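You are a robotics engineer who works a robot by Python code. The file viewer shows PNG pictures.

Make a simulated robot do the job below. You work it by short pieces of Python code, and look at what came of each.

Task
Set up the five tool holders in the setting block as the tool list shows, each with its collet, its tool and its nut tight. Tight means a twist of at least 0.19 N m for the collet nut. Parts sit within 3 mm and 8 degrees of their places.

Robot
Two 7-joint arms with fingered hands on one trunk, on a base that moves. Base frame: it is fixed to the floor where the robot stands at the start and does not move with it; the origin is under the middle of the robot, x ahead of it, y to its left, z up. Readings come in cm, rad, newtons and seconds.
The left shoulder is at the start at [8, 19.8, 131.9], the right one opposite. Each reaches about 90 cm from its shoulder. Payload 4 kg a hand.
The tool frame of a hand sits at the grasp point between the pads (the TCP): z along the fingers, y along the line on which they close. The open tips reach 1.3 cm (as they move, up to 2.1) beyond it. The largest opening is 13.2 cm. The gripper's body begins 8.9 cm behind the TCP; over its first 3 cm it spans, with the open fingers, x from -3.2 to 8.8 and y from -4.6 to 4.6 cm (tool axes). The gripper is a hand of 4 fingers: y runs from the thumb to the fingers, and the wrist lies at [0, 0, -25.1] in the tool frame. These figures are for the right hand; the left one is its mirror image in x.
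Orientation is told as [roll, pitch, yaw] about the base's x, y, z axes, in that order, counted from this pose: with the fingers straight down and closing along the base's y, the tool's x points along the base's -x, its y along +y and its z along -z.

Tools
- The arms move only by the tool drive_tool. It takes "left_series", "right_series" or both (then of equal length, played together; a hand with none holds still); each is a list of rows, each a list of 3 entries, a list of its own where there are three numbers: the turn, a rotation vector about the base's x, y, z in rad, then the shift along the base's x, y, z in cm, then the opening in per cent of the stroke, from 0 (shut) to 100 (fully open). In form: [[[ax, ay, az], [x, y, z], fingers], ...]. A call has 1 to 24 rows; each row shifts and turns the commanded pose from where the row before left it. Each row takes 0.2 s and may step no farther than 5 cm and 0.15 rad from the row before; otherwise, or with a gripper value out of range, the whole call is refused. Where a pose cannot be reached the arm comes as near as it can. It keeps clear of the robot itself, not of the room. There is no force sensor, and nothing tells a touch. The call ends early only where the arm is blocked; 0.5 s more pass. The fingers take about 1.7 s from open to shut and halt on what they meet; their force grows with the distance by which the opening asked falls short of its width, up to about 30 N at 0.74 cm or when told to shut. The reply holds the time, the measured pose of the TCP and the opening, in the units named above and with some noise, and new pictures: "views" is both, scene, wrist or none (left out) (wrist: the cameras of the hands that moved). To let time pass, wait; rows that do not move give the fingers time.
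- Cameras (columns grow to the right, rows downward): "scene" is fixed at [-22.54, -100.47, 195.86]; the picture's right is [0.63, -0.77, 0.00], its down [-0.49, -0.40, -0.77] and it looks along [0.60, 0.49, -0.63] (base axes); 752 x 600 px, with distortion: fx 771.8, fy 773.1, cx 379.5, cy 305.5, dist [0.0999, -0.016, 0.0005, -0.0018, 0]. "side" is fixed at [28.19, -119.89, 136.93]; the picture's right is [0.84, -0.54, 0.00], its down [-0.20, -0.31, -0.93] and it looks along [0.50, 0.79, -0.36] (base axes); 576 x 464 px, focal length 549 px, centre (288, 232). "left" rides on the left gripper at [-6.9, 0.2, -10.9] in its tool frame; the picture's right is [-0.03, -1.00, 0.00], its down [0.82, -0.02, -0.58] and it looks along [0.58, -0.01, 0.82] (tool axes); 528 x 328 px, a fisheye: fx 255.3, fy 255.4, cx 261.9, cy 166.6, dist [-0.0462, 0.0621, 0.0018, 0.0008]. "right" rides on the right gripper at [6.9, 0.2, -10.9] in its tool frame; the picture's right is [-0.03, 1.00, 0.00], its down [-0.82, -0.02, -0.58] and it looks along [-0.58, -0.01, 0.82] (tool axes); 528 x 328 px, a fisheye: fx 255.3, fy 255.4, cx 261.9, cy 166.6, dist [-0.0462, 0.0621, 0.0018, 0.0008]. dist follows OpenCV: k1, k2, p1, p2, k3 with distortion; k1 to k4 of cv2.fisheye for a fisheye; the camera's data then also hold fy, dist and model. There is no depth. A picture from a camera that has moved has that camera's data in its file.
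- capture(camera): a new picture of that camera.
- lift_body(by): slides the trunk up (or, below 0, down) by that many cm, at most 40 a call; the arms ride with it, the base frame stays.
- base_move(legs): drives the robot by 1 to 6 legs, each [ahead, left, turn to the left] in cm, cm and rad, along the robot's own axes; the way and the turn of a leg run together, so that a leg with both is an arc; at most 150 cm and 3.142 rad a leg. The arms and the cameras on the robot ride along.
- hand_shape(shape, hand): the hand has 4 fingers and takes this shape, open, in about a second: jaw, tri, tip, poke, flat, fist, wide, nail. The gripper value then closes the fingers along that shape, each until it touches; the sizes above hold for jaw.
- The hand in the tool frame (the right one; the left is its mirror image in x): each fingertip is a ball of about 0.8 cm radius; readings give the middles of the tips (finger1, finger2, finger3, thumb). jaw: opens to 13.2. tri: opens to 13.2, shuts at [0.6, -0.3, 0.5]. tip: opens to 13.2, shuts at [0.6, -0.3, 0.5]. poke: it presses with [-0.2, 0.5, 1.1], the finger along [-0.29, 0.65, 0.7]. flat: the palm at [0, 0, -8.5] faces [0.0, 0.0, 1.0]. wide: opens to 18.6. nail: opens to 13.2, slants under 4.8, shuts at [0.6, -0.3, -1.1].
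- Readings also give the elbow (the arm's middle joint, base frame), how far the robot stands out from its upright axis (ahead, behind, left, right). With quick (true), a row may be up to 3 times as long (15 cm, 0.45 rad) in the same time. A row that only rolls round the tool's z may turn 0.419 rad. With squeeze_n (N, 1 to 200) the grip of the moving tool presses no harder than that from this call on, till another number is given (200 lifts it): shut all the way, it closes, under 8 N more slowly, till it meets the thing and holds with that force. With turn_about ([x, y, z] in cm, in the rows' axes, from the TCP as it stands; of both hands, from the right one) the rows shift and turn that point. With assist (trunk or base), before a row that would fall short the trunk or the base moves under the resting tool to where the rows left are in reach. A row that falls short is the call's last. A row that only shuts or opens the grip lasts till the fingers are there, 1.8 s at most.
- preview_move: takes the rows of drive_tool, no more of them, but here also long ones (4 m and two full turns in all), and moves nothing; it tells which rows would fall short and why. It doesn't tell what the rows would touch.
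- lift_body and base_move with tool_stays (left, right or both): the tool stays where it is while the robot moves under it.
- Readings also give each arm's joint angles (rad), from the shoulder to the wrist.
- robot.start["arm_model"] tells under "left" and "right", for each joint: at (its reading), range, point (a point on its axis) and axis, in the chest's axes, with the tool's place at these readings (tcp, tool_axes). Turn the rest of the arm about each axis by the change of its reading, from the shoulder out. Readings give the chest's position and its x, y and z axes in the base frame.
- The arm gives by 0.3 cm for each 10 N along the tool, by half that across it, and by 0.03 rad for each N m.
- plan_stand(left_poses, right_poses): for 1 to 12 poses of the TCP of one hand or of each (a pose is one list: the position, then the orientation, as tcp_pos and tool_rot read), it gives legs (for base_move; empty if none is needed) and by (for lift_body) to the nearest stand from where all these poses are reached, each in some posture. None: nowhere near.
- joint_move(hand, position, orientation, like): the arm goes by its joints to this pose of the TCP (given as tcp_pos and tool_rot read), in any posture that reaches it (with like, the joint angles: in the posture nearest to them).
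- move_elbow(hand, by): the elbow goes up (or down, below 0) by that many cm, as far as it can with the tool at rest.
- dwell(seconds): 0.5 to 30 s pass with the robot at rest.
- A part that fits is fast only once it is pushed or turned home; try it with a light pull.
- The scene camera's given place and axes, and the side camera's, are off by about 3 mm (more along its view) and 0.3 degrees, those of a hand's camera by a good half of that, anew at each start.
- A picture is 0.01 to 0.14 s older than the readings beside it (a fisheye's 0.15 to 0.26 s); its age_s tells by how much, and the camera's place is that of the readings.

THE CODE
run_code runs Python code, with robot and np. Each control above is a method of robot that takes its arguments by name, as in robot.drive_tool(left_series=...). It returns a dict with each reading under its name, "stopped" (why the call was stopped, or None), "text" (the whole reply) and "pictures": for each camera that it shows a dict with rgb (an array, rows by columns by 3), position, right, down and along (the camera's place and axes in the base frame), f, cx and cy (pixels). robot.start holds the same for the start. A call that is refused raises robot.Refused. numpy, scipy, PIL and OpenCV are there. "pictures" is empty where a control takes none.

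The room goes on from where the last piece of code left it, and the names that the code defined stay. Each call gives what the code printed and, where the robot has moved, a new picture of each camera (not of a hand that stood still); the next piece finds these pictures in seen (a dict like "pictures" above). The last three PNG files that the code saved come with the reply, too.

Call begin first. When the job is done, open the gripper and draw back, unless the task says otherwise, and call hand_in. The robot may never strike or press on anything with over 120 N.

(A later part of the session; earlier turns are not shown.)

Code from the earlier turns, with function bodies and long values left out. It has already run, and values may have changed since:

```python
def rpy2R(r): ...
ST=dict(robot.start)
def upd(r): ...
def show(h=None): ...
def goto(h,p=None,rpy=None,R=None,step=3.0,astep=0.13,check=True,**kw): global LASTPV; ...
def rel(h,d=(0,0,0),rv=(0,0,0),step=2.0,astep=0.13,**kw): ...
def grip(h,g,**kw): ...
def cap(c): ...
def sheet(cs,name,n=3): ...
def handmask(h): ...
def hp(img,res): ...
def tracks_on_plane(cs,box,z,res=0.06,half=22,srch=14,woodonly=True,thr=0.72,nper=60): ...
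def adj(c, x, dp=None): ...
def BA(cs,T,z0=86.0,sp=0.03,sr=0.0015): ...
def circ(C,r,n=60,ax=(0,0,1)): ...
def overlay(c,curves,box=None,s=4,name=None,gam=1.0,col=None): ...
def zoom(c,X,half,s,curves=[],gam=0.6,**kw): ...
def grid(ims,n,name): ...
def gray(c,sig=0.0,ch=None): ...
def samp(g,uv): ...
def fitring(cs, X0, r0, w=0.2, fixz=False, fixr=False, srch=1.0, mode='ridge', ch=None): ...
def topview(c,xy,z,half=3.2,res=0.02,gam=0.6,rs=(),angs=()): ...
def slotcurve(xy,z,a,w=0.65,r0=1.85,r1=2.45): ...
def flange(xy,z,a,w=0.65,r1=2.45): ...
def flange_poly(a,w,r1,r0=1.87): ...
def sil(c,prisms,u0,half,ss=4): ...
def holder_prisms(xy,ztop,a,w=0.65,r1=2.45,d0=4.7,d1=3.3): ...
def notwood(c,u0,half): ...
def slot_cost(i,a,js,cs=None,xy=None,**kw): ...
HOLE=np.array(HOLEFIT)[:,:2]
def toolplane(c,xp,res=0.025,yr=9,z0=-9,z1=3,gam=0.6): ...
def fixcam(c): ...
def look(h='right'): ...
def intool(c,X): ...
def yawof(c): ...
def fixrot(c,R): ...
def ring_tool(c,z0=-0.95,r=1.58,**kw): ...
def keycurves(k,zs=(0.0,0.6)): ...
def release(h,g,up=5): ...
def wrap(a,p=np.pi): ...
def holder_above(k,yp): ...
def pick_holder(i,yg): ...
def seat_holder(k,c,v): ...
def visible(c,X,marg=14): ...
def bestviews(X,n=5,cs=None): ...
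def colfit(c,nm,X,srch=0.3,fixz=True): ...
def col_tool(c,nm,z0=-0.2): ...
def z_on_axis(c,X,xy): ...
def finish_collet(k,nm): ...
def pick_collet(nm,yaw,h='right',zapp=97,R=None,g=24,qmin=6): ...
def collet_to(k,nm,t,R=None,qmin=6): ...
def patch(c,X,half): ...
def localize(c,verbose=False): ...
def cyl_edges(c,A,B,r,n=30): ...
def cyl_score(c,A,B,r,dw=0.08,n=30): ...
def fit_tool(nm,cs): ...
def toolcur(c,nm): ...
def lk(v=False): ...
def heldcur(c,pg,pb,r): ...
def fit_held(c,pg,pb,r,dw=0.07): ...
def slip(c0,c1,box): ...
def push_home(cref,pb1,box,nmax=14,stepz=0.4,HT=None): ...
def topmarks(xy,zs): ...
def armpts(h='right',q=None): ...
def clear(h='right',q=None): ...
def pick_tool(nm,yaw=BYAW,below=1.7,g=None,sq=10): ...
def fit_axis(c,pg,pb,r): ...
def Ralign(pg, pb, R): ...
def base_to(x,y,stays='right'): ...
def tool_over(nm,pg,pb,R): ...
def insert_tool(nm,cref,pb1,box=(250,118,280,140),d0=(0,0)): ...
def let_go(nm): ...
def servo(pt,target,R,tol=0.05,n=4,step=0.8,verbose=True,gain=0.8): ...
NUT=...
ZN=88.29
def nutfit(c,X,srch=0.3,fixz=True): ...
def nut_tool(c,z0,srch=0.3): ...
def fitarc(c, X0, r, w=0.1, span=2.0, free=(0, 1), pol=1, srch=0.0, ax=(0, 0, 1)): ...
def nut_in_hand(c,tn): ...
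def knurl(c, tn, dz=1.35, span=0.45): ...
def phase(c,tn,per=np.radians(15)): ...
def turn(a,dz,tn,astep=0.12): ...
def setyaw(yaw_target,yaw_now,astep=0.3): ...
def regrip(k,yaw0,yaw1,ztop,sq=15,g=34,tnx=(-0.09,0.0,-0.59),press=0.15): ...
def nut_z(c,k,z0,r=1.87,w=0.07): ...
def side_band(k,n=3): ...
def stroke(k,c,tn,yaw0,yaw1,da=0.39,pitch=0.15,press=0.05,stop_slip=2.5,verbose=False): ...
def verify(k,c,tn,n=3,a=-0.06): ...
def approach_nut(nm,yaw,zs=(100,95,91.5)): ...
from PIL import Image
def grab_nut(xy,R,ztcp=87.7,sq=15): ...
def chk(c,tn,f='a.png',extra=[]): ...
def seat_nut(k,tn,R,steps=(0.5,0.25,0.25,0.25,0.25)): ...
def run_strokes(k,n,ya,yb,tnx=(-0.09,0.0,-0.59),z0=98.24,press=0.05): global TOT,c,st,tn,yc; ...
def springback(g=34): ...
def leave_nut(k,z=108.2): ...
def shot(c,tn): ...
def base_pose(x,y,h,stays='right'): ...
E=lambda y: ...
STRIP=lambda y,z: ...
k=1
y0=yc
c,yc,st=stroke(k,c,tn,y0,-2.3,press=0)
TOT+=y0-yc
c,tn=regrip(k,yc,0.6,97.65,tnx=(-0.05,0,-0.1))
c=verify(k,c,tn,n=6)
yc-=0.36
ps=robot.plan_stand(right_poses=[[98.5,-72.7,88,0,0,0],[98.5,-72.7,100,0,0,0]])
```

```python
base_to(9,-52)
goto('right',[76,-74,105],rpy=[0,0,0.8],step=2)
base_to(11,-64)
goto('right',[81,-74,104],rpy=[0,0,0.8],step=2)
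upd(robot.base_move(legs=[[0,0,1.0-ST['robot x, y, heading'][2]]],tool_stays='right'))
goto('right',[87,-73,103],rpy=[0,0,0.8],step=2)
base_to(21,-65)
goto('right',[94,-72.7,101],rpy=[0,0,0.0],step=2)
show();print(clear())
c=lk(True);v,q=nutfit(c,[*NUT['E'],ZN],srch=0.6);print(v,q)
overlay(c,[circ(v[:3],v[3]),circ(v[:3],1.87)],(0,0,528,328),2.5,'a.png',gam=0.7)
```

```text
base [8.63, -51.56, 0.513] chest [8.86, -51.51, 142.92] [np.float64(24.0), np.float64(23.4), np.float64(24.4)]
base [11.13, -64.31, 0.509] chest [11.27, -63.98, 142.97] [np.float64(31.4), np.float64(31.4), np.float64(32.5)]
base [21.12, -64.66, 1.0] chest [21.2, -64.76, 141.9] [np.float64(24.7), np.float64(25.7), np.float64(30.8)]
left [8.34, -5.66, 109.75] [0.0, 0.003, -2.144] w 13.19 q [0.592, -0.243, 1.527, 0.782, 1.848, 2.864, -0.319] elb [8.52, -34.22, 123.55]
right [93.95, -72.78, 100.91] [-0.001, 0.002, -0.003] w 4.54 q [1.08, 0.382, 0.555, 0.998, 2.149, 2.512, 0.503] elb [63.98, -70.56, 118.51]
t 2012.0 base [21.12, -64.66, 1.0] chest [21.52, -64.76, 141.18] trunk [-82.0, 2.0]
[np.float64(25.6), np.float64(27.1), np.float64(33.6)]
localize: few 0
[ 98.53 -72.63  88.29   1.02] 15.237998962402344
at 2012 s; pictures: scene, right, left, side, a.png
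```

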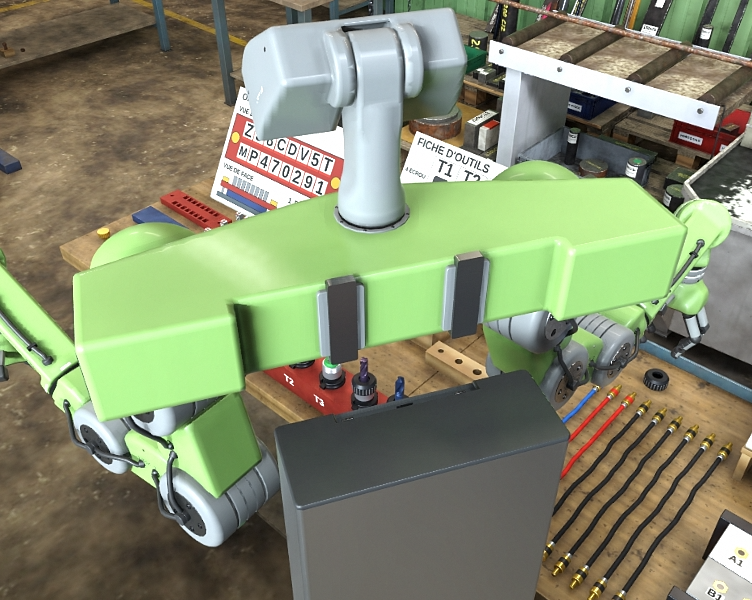

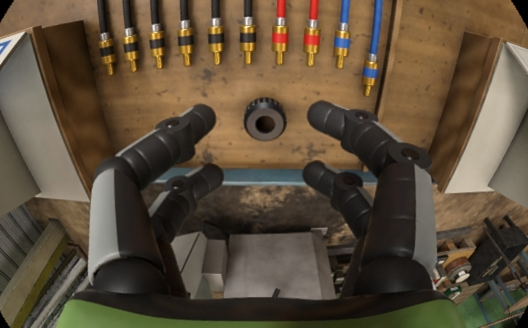

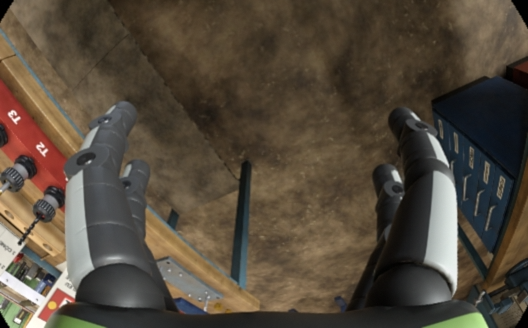

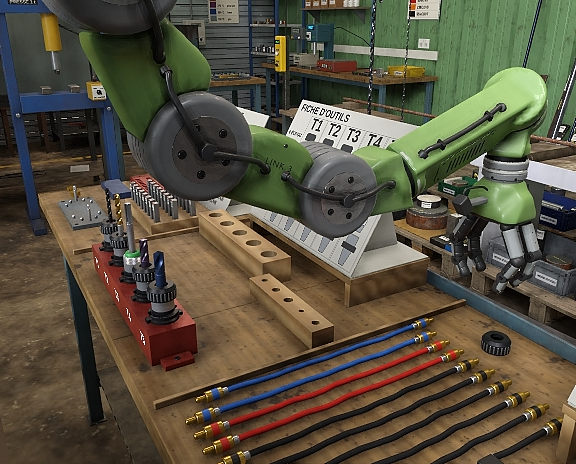

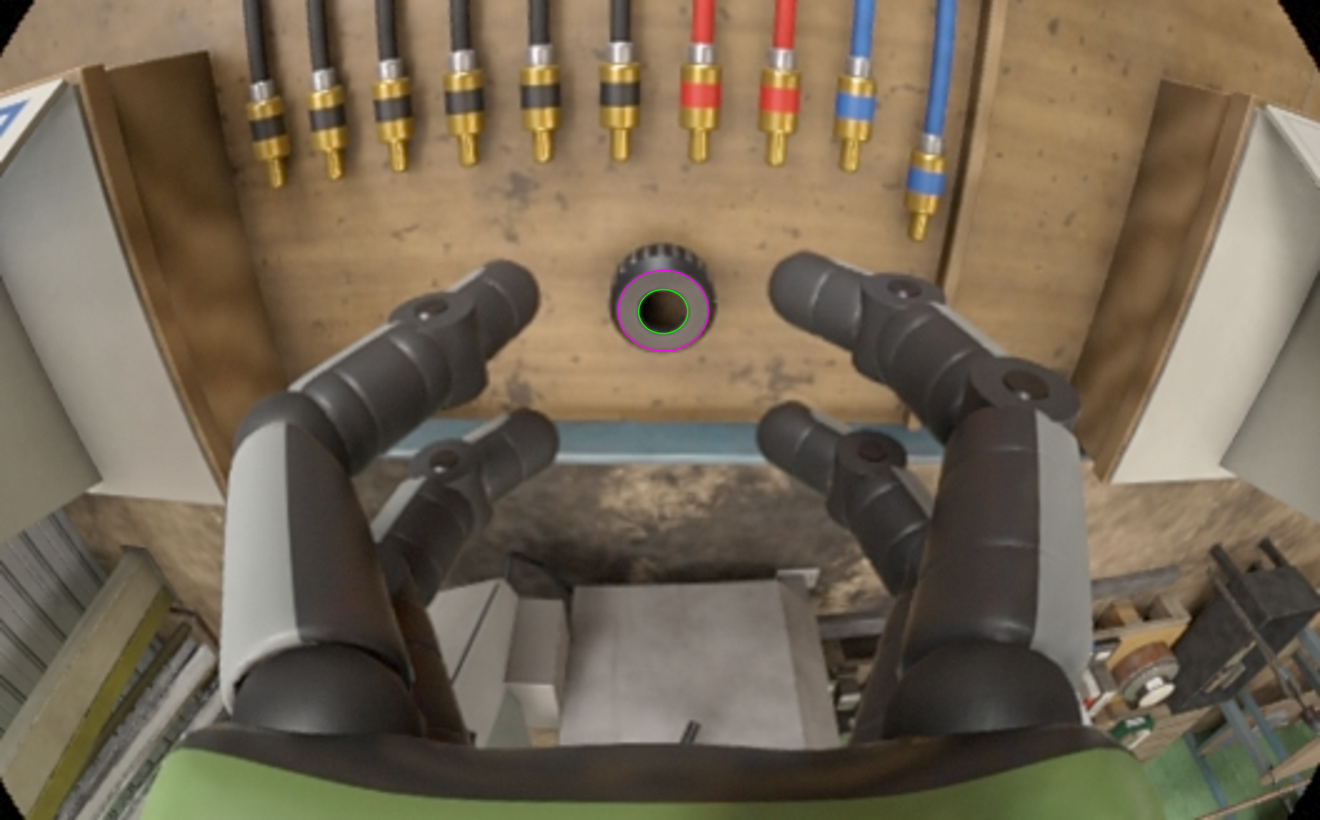

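```python
NUT['E']=v[:2]
R=approach_nut('E',0.0,zs=(98,95,91.5))
print(ST['right_joint angles'],ST['chest position'])
tn=grab_nut(NUT['E'],R,ztcp=87.95);print(tn)
c=lk();vv,q=fitring([c],c['tcp']+c['Rt']@tn,1.87,w=0.08,mode='out',srch=0.2,fixz=True);print(vv,q)
```

```text
98 [np.float64(27.7), np.float64(29.6), np.float64(35.9)] [67.91, -70.45, 120.99] 141.35
95 [np.float64(27.5), np.float64(29.2), np.float64(35.1)] [67.45, -70.58, 120.08] 141.35
nut [ 98.55 -72.6   88.29   1.03] 17.27344512939453
91.5 [np.float64(27.5), np.float64(29.1), np.float64(34.4)] [67.55, -70.8, 119.55] 141.35
nut [ 98.48 -72.57  88.29   1.03] 18.13722801208496
[1.072, 0.698, 0.122, 0.775, 2.52, 1.937, 0.862] [21.41, -64.68, 141.35]
 servo e [ 0.08 -0.05 -3.45] rv [-5.96  3.69 -6.29] n 0
 servo e [-0.12  0.05 -0.13] rv [-5.9   4.37 -6.22] n 0
 servo e [ 0.03  0.04 -0.01] rv [-6.18  3.7  -5.71] n 0
[np.float64(28.1), np.float64(29.5), np.float64(34.3)] [68.43, -70.89, 119.61]
down [ 98.57 -72.61  88.29   1.04] 16.22818946838379 [-0.13  0.01 -0.33]
shut [ 98.68 -72.61  88.29   1.05] 16.613719940185547 [-0.17  0.02 -0.31] 2.82 [[1.9, 2.17, 0.56], [-1.79, 2.09, 0.5], [-1.82, -2.09, 0.55], [1.87, -1.9, 0.51]]
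[-0.17  0.02 -0.31]
[ 98.49 -73.01  90.2    1.88] 4.670611381530762
at 2025 s; pictures: scene, right, side, a.png, b.png
```

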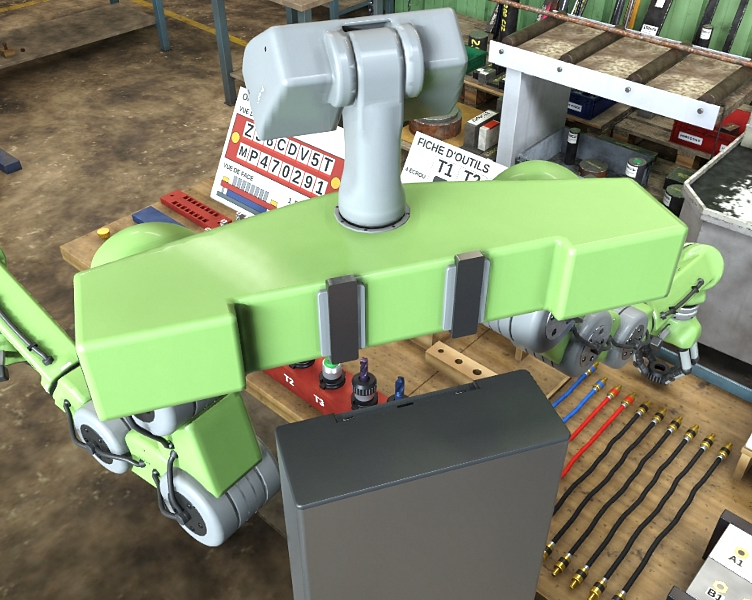

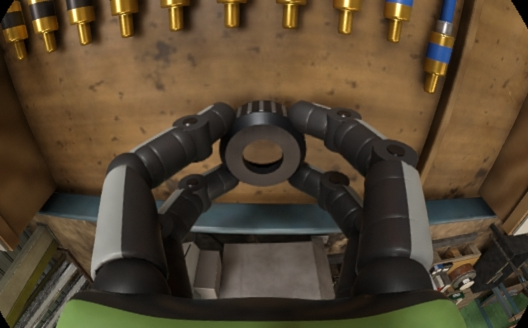

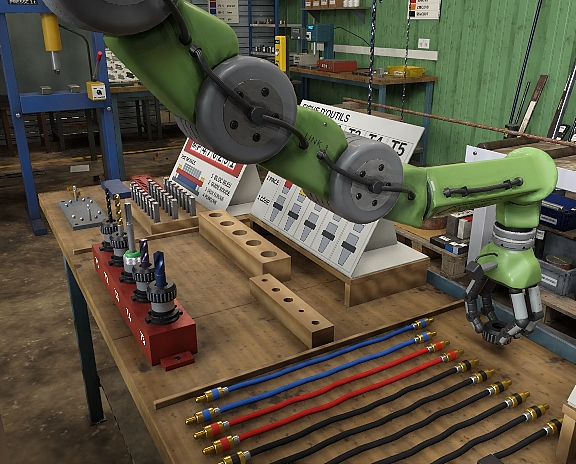

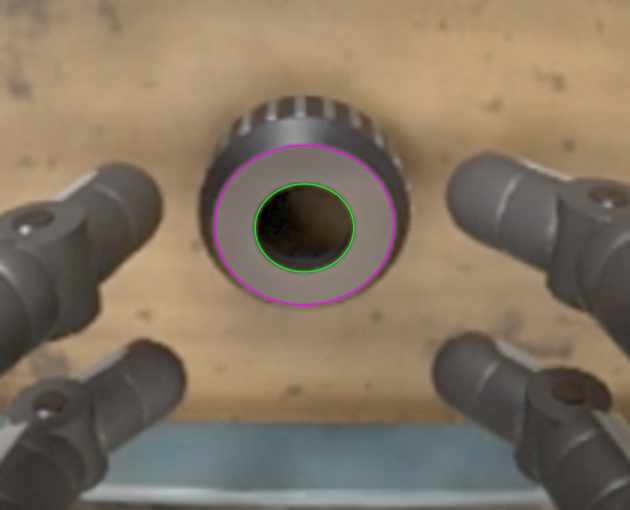

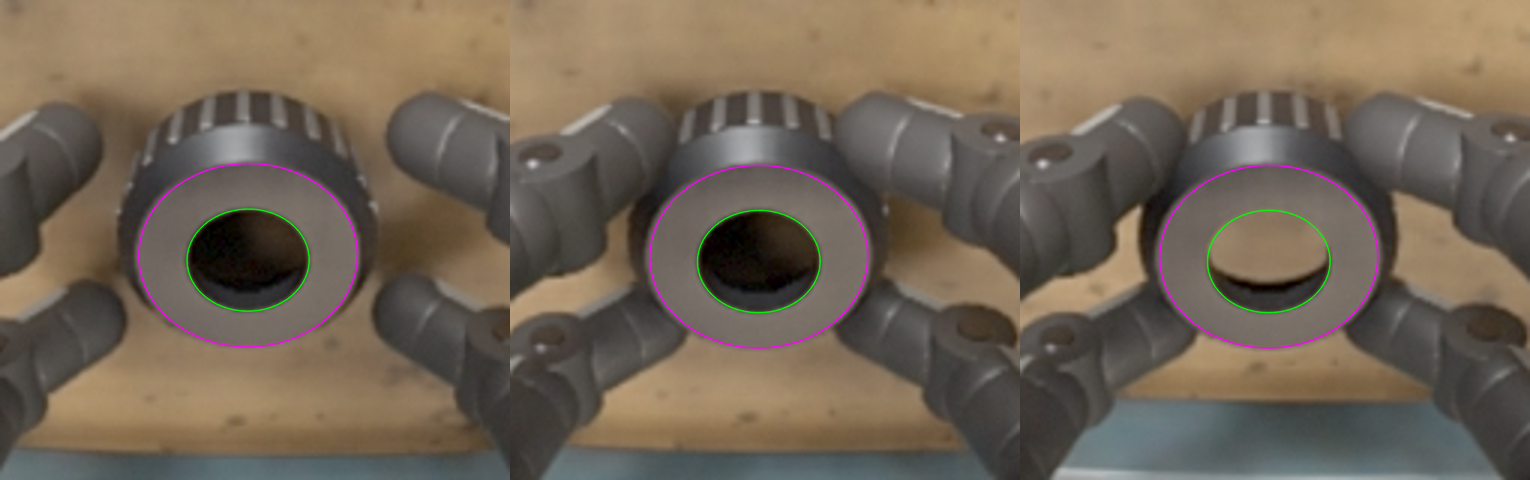

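```python
tn=np.array([-0.01,0.02,-0.55])
goto('right',[96,-72.7,100],rpy=[0,0,0],step=2)
goto('right',[87,-73,104],rpy=[0,0,0.8],step=2)
base_to(11,-64)
goto('right',[80,-74,106],rpy=[0,0,0.8],step=2)
upd(robot.base_move(legs=[[0,0,0.5-ST['robot x, y, heading'][2]]],tool_stays='right'))
goto('right',[75,-72,107],rpy=[0,0,0.8],step=2)
base_to(9,-52)
goto('right',[70,-62,109.3],rpy=[0,0,0.8],step=2)
base_to(7,-38)
upd(robot.base_move(legs=[[0,0,-ST['robot x, y, heading'][2]]],tool_stays='right'))
show();print(clear())
c=lk();chk(c,tn)
```

```text
base [11.09, -64.12, 1.005] chest [11.37, -64.17, 142.63] [np.float64(27.2), np.float64(28.2), np.float64(32.2)]
base [8.89, -51.64, 0.496] chest [9.43, -51.5, 142.9] [np.float64(25.4), np.float64(26.3), np.float64(28.3)]
base [7.16, -37.87, 0.5] chest [7.41, -37.88, 142.84] [np.float64(19.9), np.float64(20.1), np.float64(21.4)]
left [49.89, 4.97, 109.68] [0.003, 0.002, -3.14] w 13.19 q [0.593, -0.244, 1.443, 0.859, 1.88, 2.831, -0.29] elb [25.98, -10.96, 123.93]
right [70.09, -61.9, 109.22] [0.0, 0.0, 0.802] w 2.74 q [0.079, 0.499, 0.749, 0.717, 2.101, 2.571, -0.347] elb [39.97, -59.88, 126.42]
t 2055.6 base [7.19, -38.0, 0.004] chest [7.52, -37.94, 142.96] trunk [-83.8, 0.2]
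[np.float64(23.7), np.float64(22.9), np.float64(23.9)]
at 2056 s; pictures: scene, right, left, side, a.png
```

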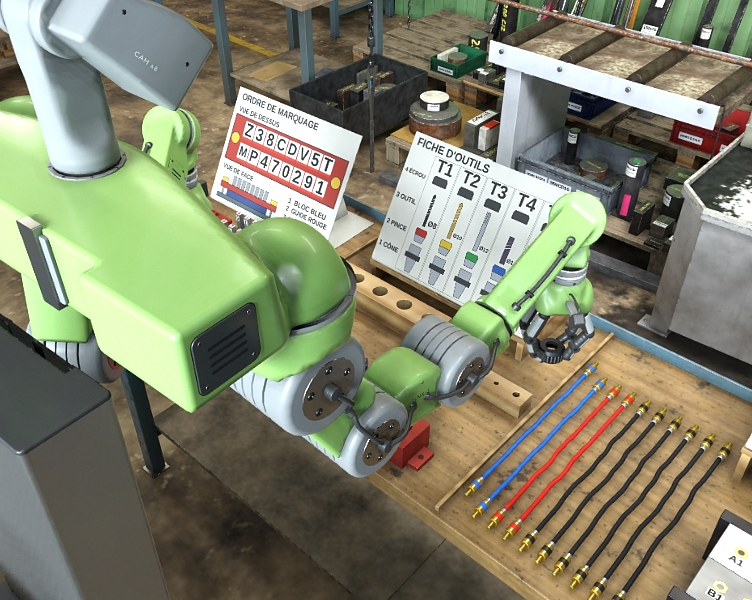

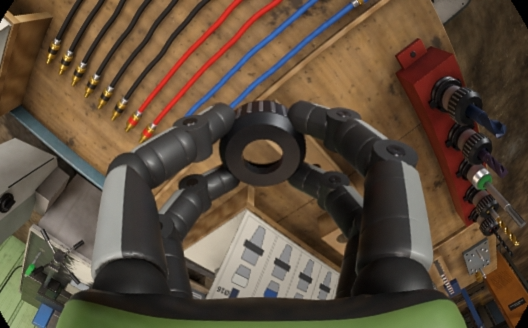

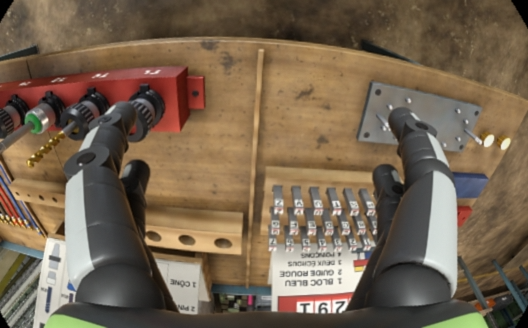

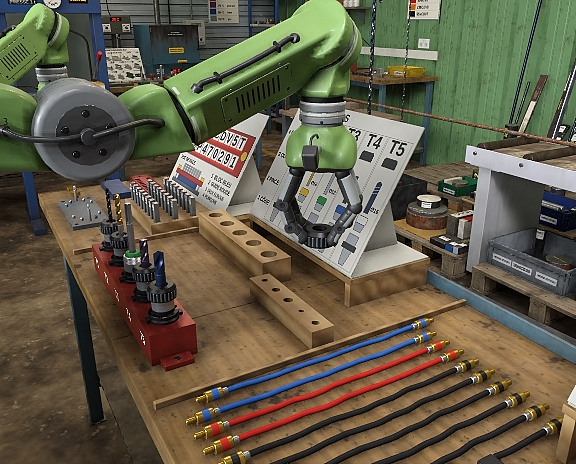

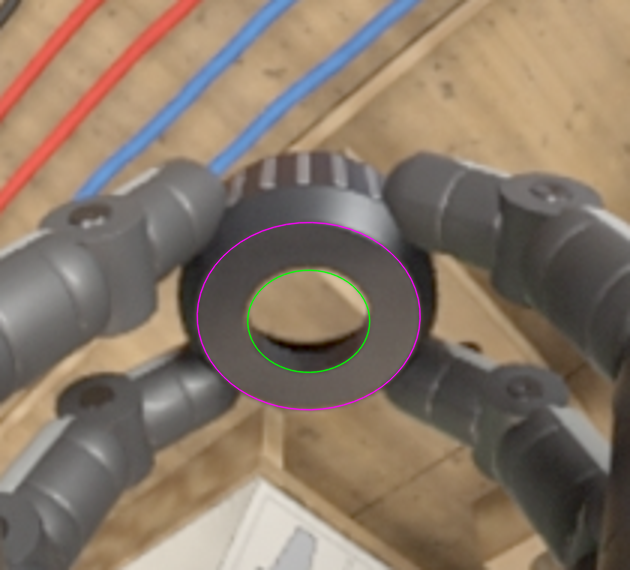

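```python
k=2
base_to(5,-5,stays=None);show('right')
R=rpy2R([0,0,2.7])
goto('right',[62,HOLE[k][1],109.5],R=R,step=2)
goto('right',[*HOLE[k],109.5],R=R,step=1.5);ims=[]
for z in (109.6,108.0,106.2):
    c=servo(tn,np.r_[HOLE[k],z],R,step=0.6,tol=0.08);ims.append(shot(c,tn));print(clear(),ST['right_grip_width'])
grid(ims,4,'a.png')
```

```text
base [5.05, -5.05, -0.0] chest [5.47, -4.78, 142.89] [np.float64(17.9), np.float64(14.6), np.float64(15.6)]
right [67.92, -28.95, 109.39] [0.0, 0.002, 0.8] w 2.74 q [0.079, 0.499, 0.749, 0.717, 2.101, 2.573, -0.347] elb [38.04, -26.62, 126.29]
t 2059.1 base [5.05, -5.05, -0.0] chest [5.47, -4.78, 142.89] trunk [-83.8, 0.2]
 servo e [-0.02  0.11 -0.5 ] rv [1.8  3.58 2.52] n 18
 servo e [ 0.01 -0.07  0.05] rv [1.32 5.1  2.36] n 20
[np.float64(27.0), np.float64(20.4), np.float64(19.9)] 2.74
 servo e [-0.   -0.06 -1.54] rv [1.35 5.19 2.35] n 21
 servo e [ 0.09  0.02 -0.04] rv [1.55 5.15 2.03] n 27
 servo e [ 0.    0.04 -0.04] rv [0.86 4.81 2.67] n 27
[np.float64(26.5), np.float64(19.6), np.float64(18.7)] 2.74
 servo e [ 0.01  0.05 -1.85] rv [0.86 4.8  2.75] n 26
 servo e [-0.05 -0.03 -0.  ] rv [1.46 4.58 1.95] n 30
[np.float64(26.0), np.float64(18.7), np.float64(17.2)] 2.74
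at 2072 s; pictures: scene, right, left, side, a.png
```

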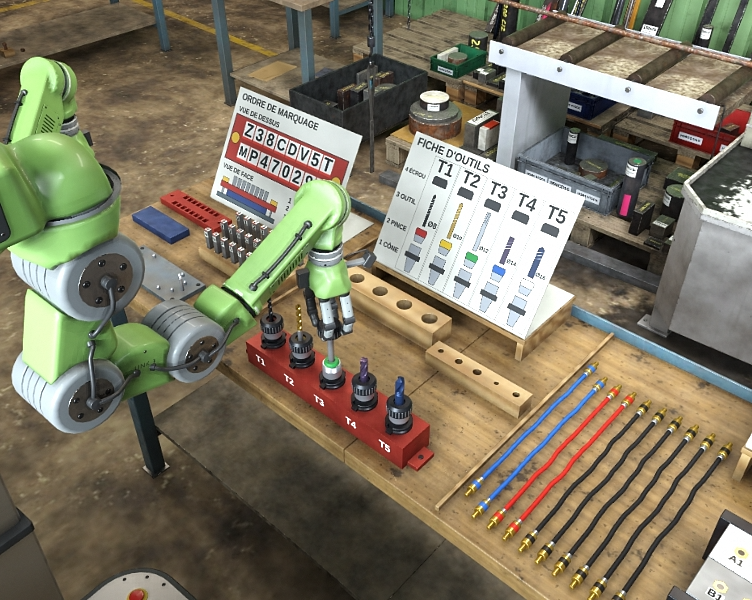

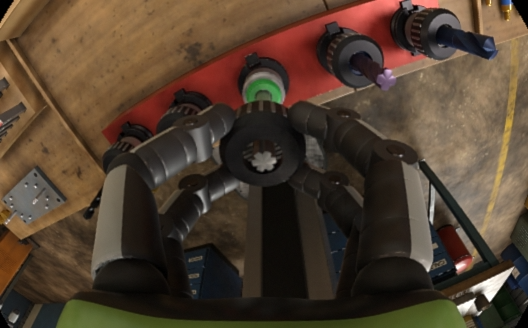

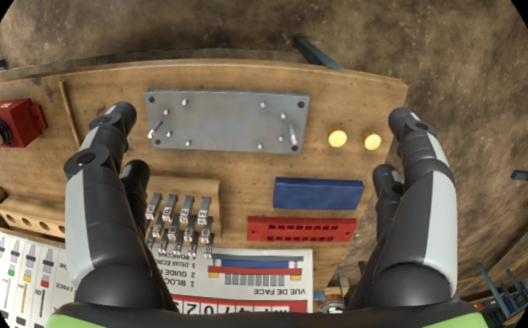

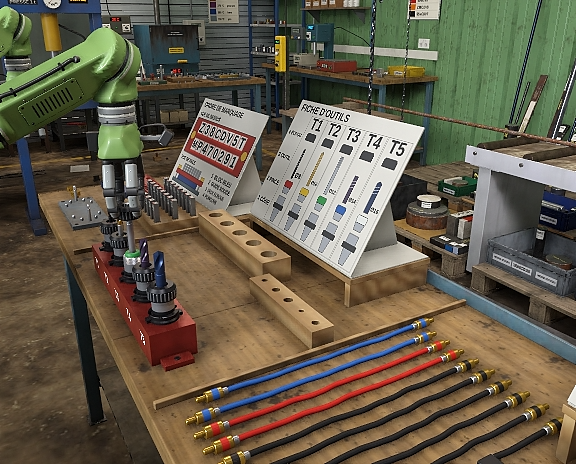

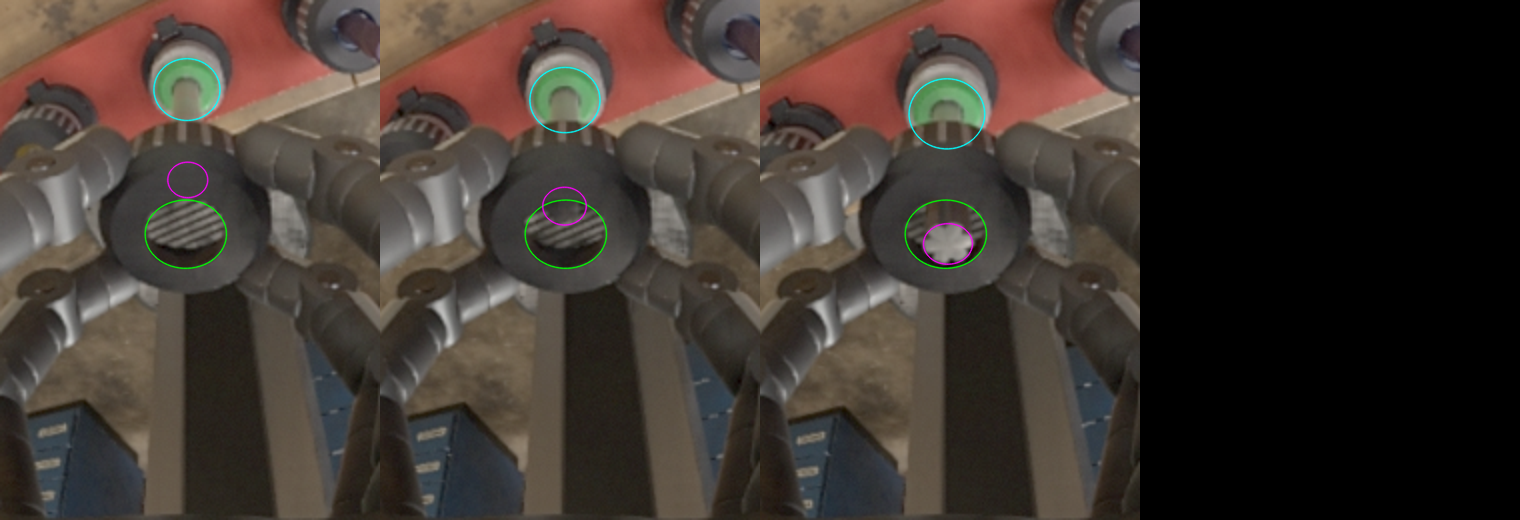

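```python
for z in (102.5,99.6):
    c=servo(tn,np.r_[HOLE[k],z],R,step=0.6)
c=seat_nut(k,tn,R,steps=(0.45,0.25,0.15));print(c['tcp'])
s=cap('side');Image.fromarray(s['rgb'][160:290,80:190]).resize((880,1040),Image.BICUBIC).save('b.png')
```

```text
servo e [-0.05 -0.02 -3.71] rv [1.47 4.65 2.06] n 31
 servo e [-0.05  0.01 -0.04] rv [1.94 5.15 2.24] n 38
 servo e [ 0.04  0.03 -0.04] rv [1.33 4.97 2.27] n 37
 servo e [ 0.05  0.03 -2.94] rv [1.2  4.97 2.3 ] n 37
 servo e [ 0.08 -0.03  0.04] rv [1.34 4.95 2.25] n 35
 servo e [-0.04 -0.02  0.04] rv [1.64 5.53 2.2 ] n 36
cmd 99.11 [ 53.68 -26.38  99.09] nutz 99.13 2.74 [0.56, 0.5, 0.51, 0.47] [1.31 5.85 2.37]
cmd 98.86 [ 53.68 -26.47  98.83] nutz 98.85 2.74 [0.56, 0.5, 0.51, 0.47] [1.04 4.79 1.56]
cmd 98.71 [ 53.71 -26.48  98.75] nutz 98.75 2.74 [0.56, 0.5, 0.51, 0.47] [1.73 4.92 1.82]
[ 53.73 -26.47  98.2 ]
at 2084 s; pictures: scene, right, side, a.png, b.png
```

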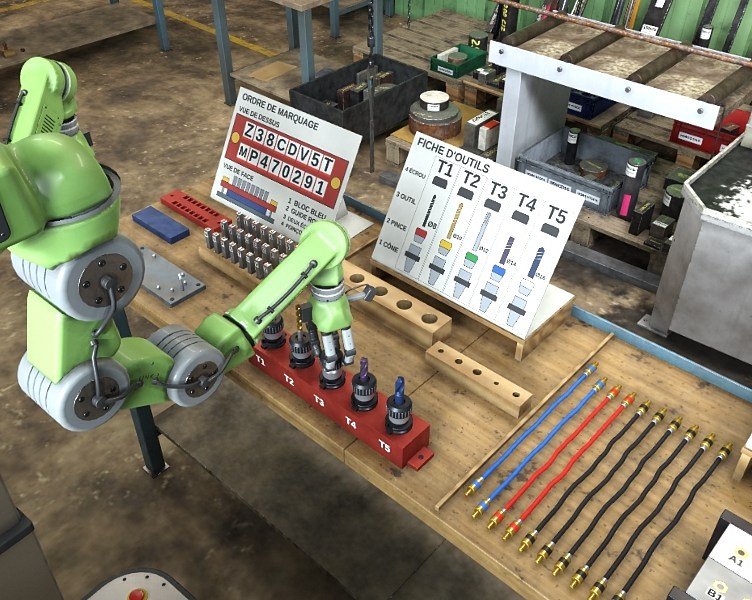

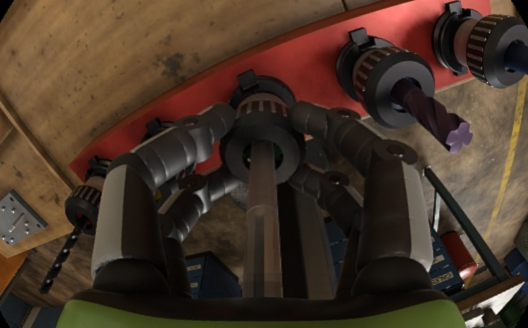

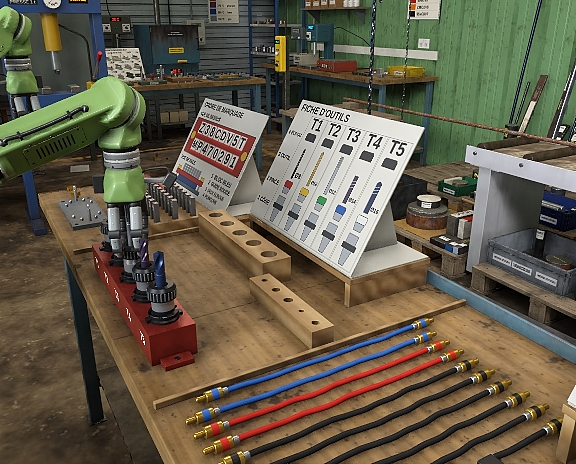

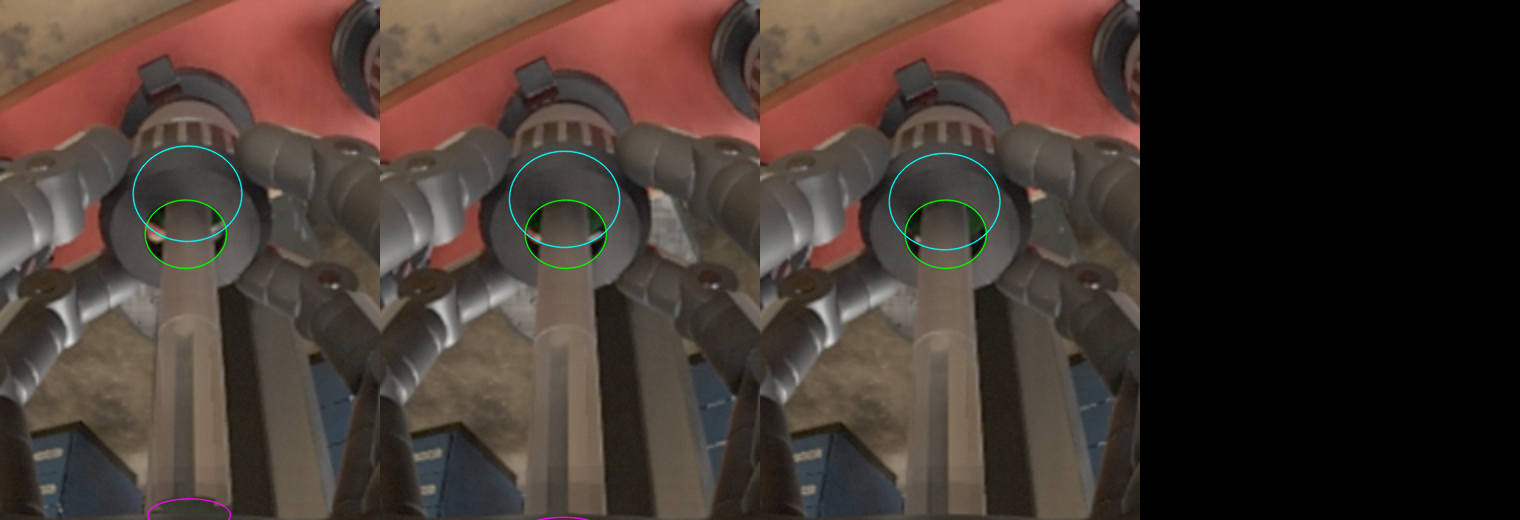

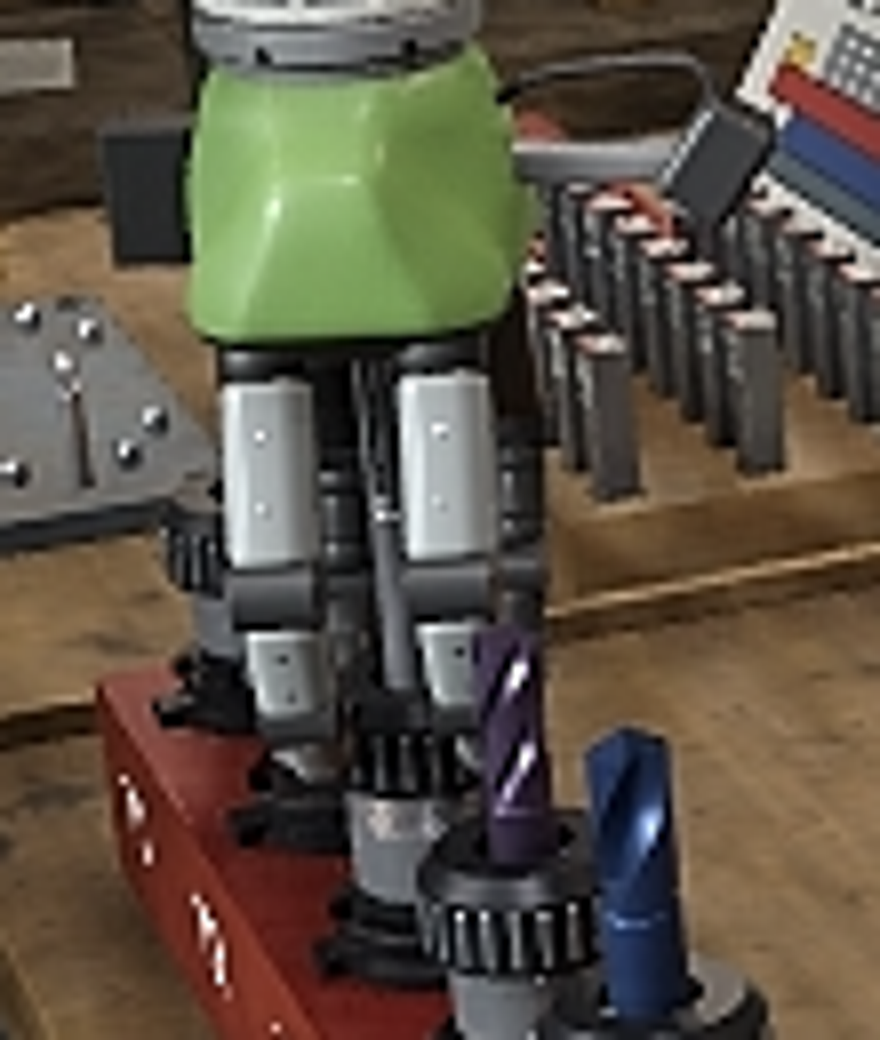

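```python
X=c['tcp']+c['Rt']@tn
rel('right',[*(0.7*(HOLE[k]-X[:2])),-0.13]);c=lk();print(c['tcp'],c['tcp']+c['Rt']@tn);ims=[shot(c,tn)]
grip('right',26);upd(robot.dwell(seconds=0.6));c=lk();print(ST['right_grip_width'],c['tcp'],nut_z(c,k,98.4))
ims.append(overlay(c,[circ(np.r_[HOLE[k],98.33],1.02),circ(np.r_[HOLE[k],98.33],1.87)],(170,40,360,300),2.0,gam=0.5))
grip('right',34);setyaw(0.3,2.7);yc=0.3;c=lk();print(c['tcp'],nut_z(c,k,98.4))
ims.append(overlay(c,[circ(np.r_[HOLE[k],98.33],1.02),circ(np.r_[HOLE[k],98.33],1.87)],(170,40,360,300),2.0,gam=0.6))
grid(ims,3,'a.png')
s=cap('side');Image.fromarray(s['rgb'][200:320,90:190]).resize((800,960),Image.BICUBIC).save('b.png')
```

```text
[ 53.69 -26.43  98.05] [ 53.67 -26.44  98.6 ]
3.36 [ 53.68 -26.4   98.09] (np.float64(98.52000000000001), np.float32(1.8991916))
[ 53.67 -26.24  97.97] (np.float64(98.48), np.float32(1.9282552))
at 2093 s; pictures: scene, right, side, a.png, b.png
```

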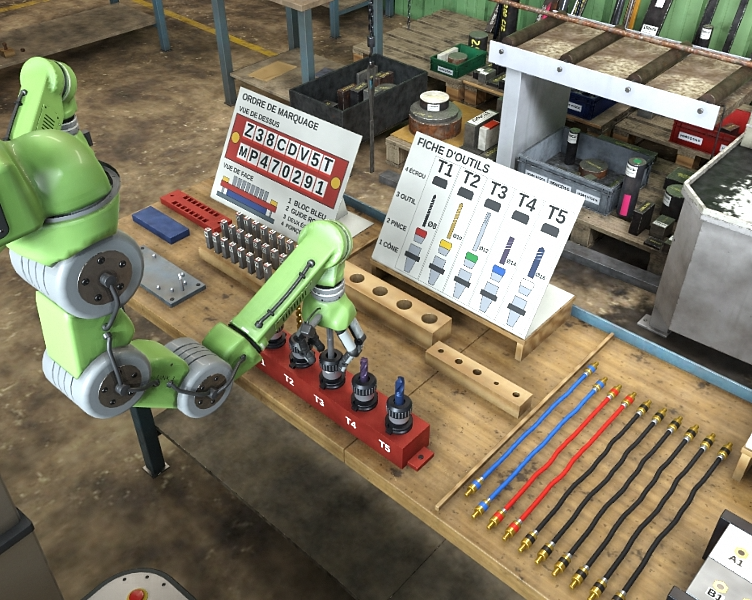

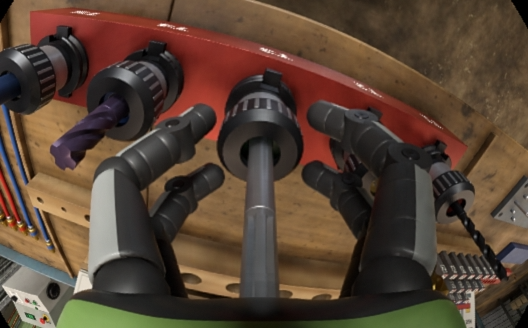

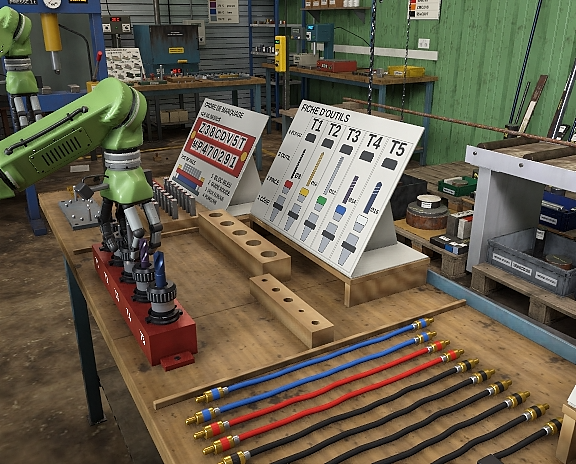

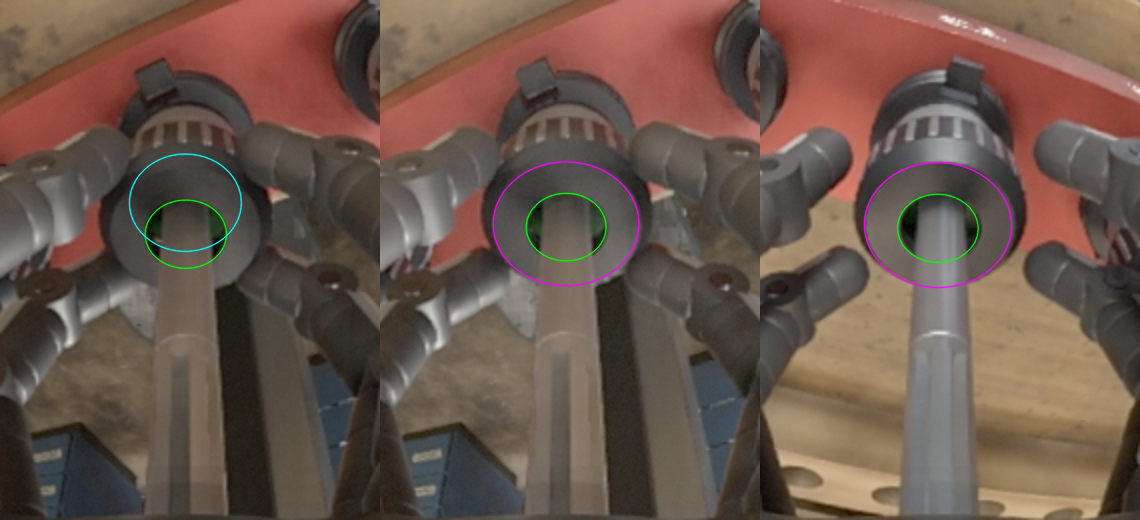

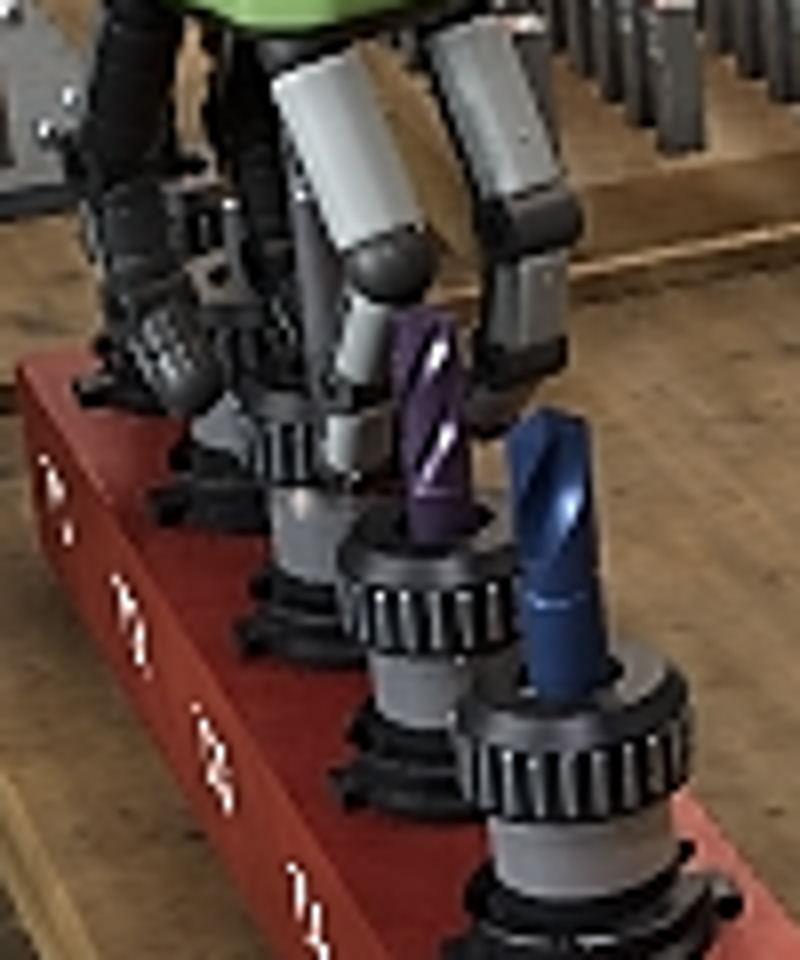

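```python
def run_T3(n,ya=2.8,yb=-0.9,zmin=98.14,z0=98.33,press=0.15,sb=False):
    global TOT,yc,c,tn,st
    for i in range(n):
        zt=z0-0.15*TOT/2/np.pi;ztcp=max(zmin,zt+0.05)
        c,tn=regrip(k,yc,ya,zt,tnx=(-0.05,0,ztcp-zt))
        c,yc,st=stroke(k,c,tn,ya,yb,press=press);TOT+=ya-yc;print('total deg %.0f'%np.degrees(TOT),'expected z %.2f'%(z0-0.15*TOT/2/np.pi),'tcp',c['tcp'])
        if st: break
        rel('right',[0,0,press+0.1])
        if sb: springback()
TOT=0;rel('right',[0,0,0.3])
run_T3(2,sb=True)
```

```text
regrip [ 53.73 -26.43  98.49] 2.54 [[1.77, 1.92, 0.37], [-1.88, 1.96, 0.54], [-1.75, -2.0, 0.38], [1.94, -1.38, 0.26]] q7 -2.164 [np.float64(25.5), np.float64(16.9), np.float64(11.5)] [23.35, -25.33, 118.06]
yaw end -0.90 z [98.51 98.39] lag [1, 0, 0, 0, 0, 0, 3, 0, -1, 0] dph [0.5, 0.1, 0.0, 0.2, -0.4, -0.4, -0.7, -0.9, -0.0, -0.6] nutz 98.51 
total deg 212 expected z 98.24 tcp [ 53.65 -26.26  98.44]
spring-back 0.3 mrad -> -0.01 N m reading -0.902 -0.902
regrip [ 53.69 -26.43  98.41] 2.61 [[1.79, 1.93, 0.4], [-1.87, 2.0, 0.43], [-1.8, -2.06, 0.35], [1.86, -1.62, 0.31]] q7 -2.105 [np.float64(26.3), np.float64(17.5), np.float64(11.5)] [23.5, -25.03, 119.31]
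yaw end -0.90 z [98.4  98.28] lag [11, 11, 12, 5, 5, 6, 6, 2, 10, 11] dph [0.1, 0.2, 0.3, -0.1, -0.3, -0.2, -0.4, -0.3, -0.3, -0.4] nutz 98.40 
total deg 424 expected z 98.15 tcp [ 53.73 -26.32  98.33]
spring-back -2.1 mrad -> 0.07 N m reading -0.904 -0.905
at 2155 s; pictures: scene, right, side, d.png
```

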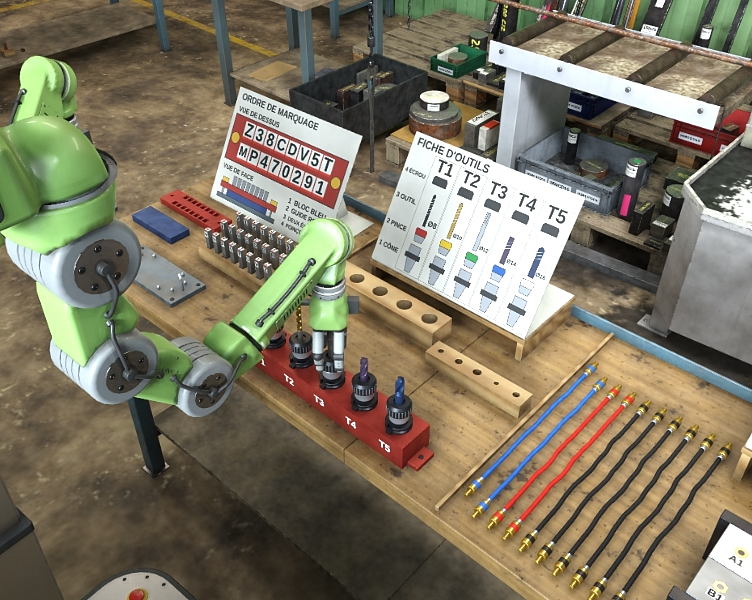

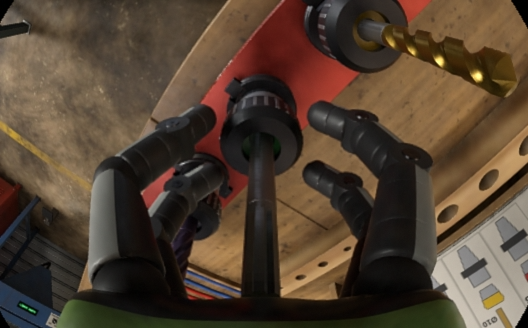

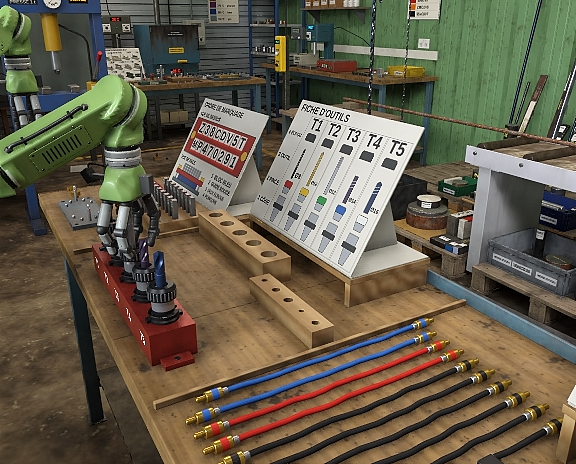

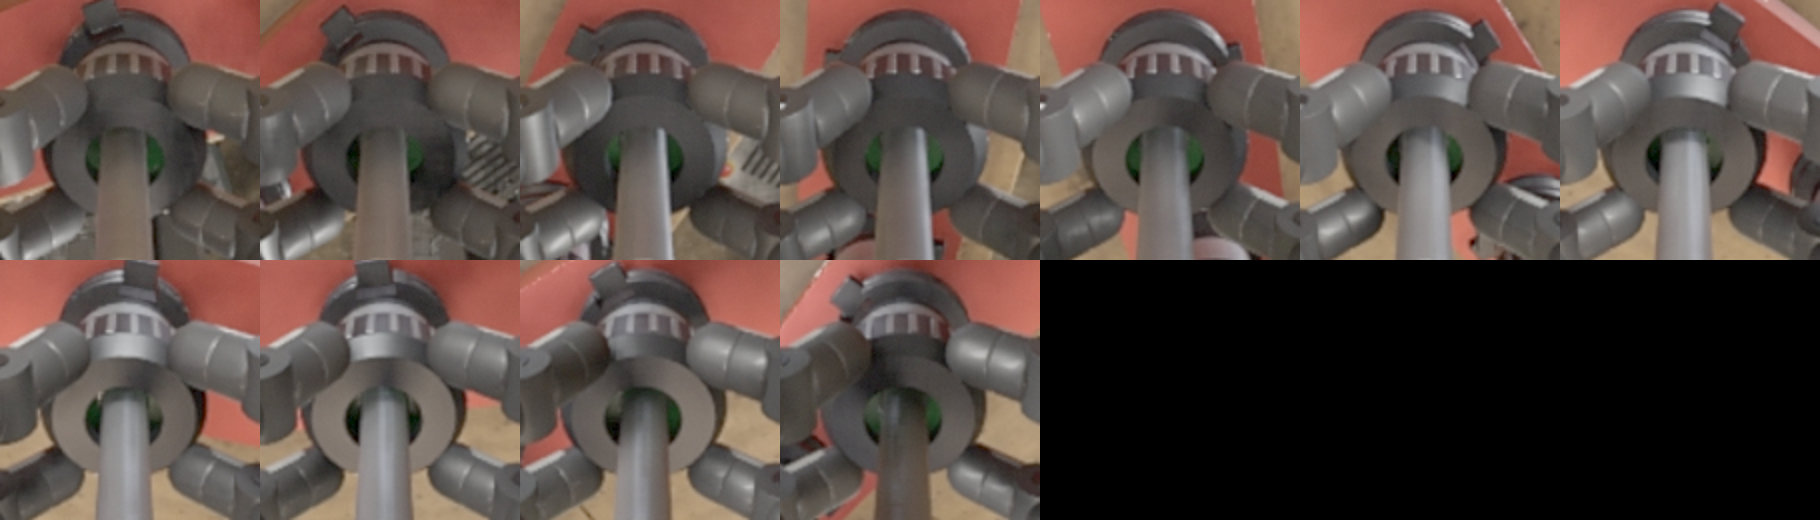

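```python
run_T3(3)
```

```text
regrip [ 53.65 -26.35  98.46] 2.43 [[1.8, 2.03, 0.45], [-1.81, 1.84, 0.46], [-1.81, -1.92, 0.46], [1.9, -1.87, 0.39]] q7 -2.096 [np.float64(26.4), np.float64(17.7), np.float64(11.6)] [22.89, -25.28, 119.35]
yaw end -0.90 z [98.51 98.34] lag [3, 6, 3, 6, 10, 5, 8, 5, 3, 3] dph [-0.3, -0.7, -0.0, -0.2, -0.5, 0.1, -0.2, -0.1, -0.5, -0.1] nutz 98.08 
total deg 636 expected z 98.07 tcp [ 53.71 -26.4   98.4 ]
regrip [ 53.64 -26.42  98.25] 2.73 [[1.79, 1.93, 0.39], [-1.71, 2.0, 0.41], [-1.79, -2.03, 0.53], [1.89, -1.92, 0.37]] q7 -2.094 [np.float64(26.5), np.float64(17.7), np.float64(11.5)] [23.32, -25.19, 119.64]
yaw end -0.90 z [98.26 98.12] lag [1, 2, 3, -1, -2, -1, -2, -1, -1, -2] dph [0.2, 0.1, 0.2, -0.1, -0.4, -0.4, -0.4, -0.3, -0.3, -0.5] nutz 98.02 
total deg 848 expected z 97.98 tcp [ 53.72 -26.31  98.2 ]
regrip [ 53.72 -26.46  98.2 ] 2.37 [[1.82, 1.89, 0.52], [-1.82, 2.05, 0.54], [-1.82, -1.98, 0.49], [1.85, -1.54, 0.37]] q7 -2.089 [np.float64(26.4), np.float64(17.6), np.float64(11.4)] [22.78, -25.0, 119.64]
yaw end -0.90 z [98.18 98.06] lag [3, 4, -1, 3, 3, -1, 2, -1, 2, 2] dph [-0.1, 0.2, 0.2, -0.3, -0.2, -0.1, -0.2, -0.2, -0.2, -0.1] nutz 97.90 
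total deg 1060 expected z 97.89 tcp [ 53.64 -26.28  98.23]
at 2239 s; pictures: scene, right, side, d.png
```

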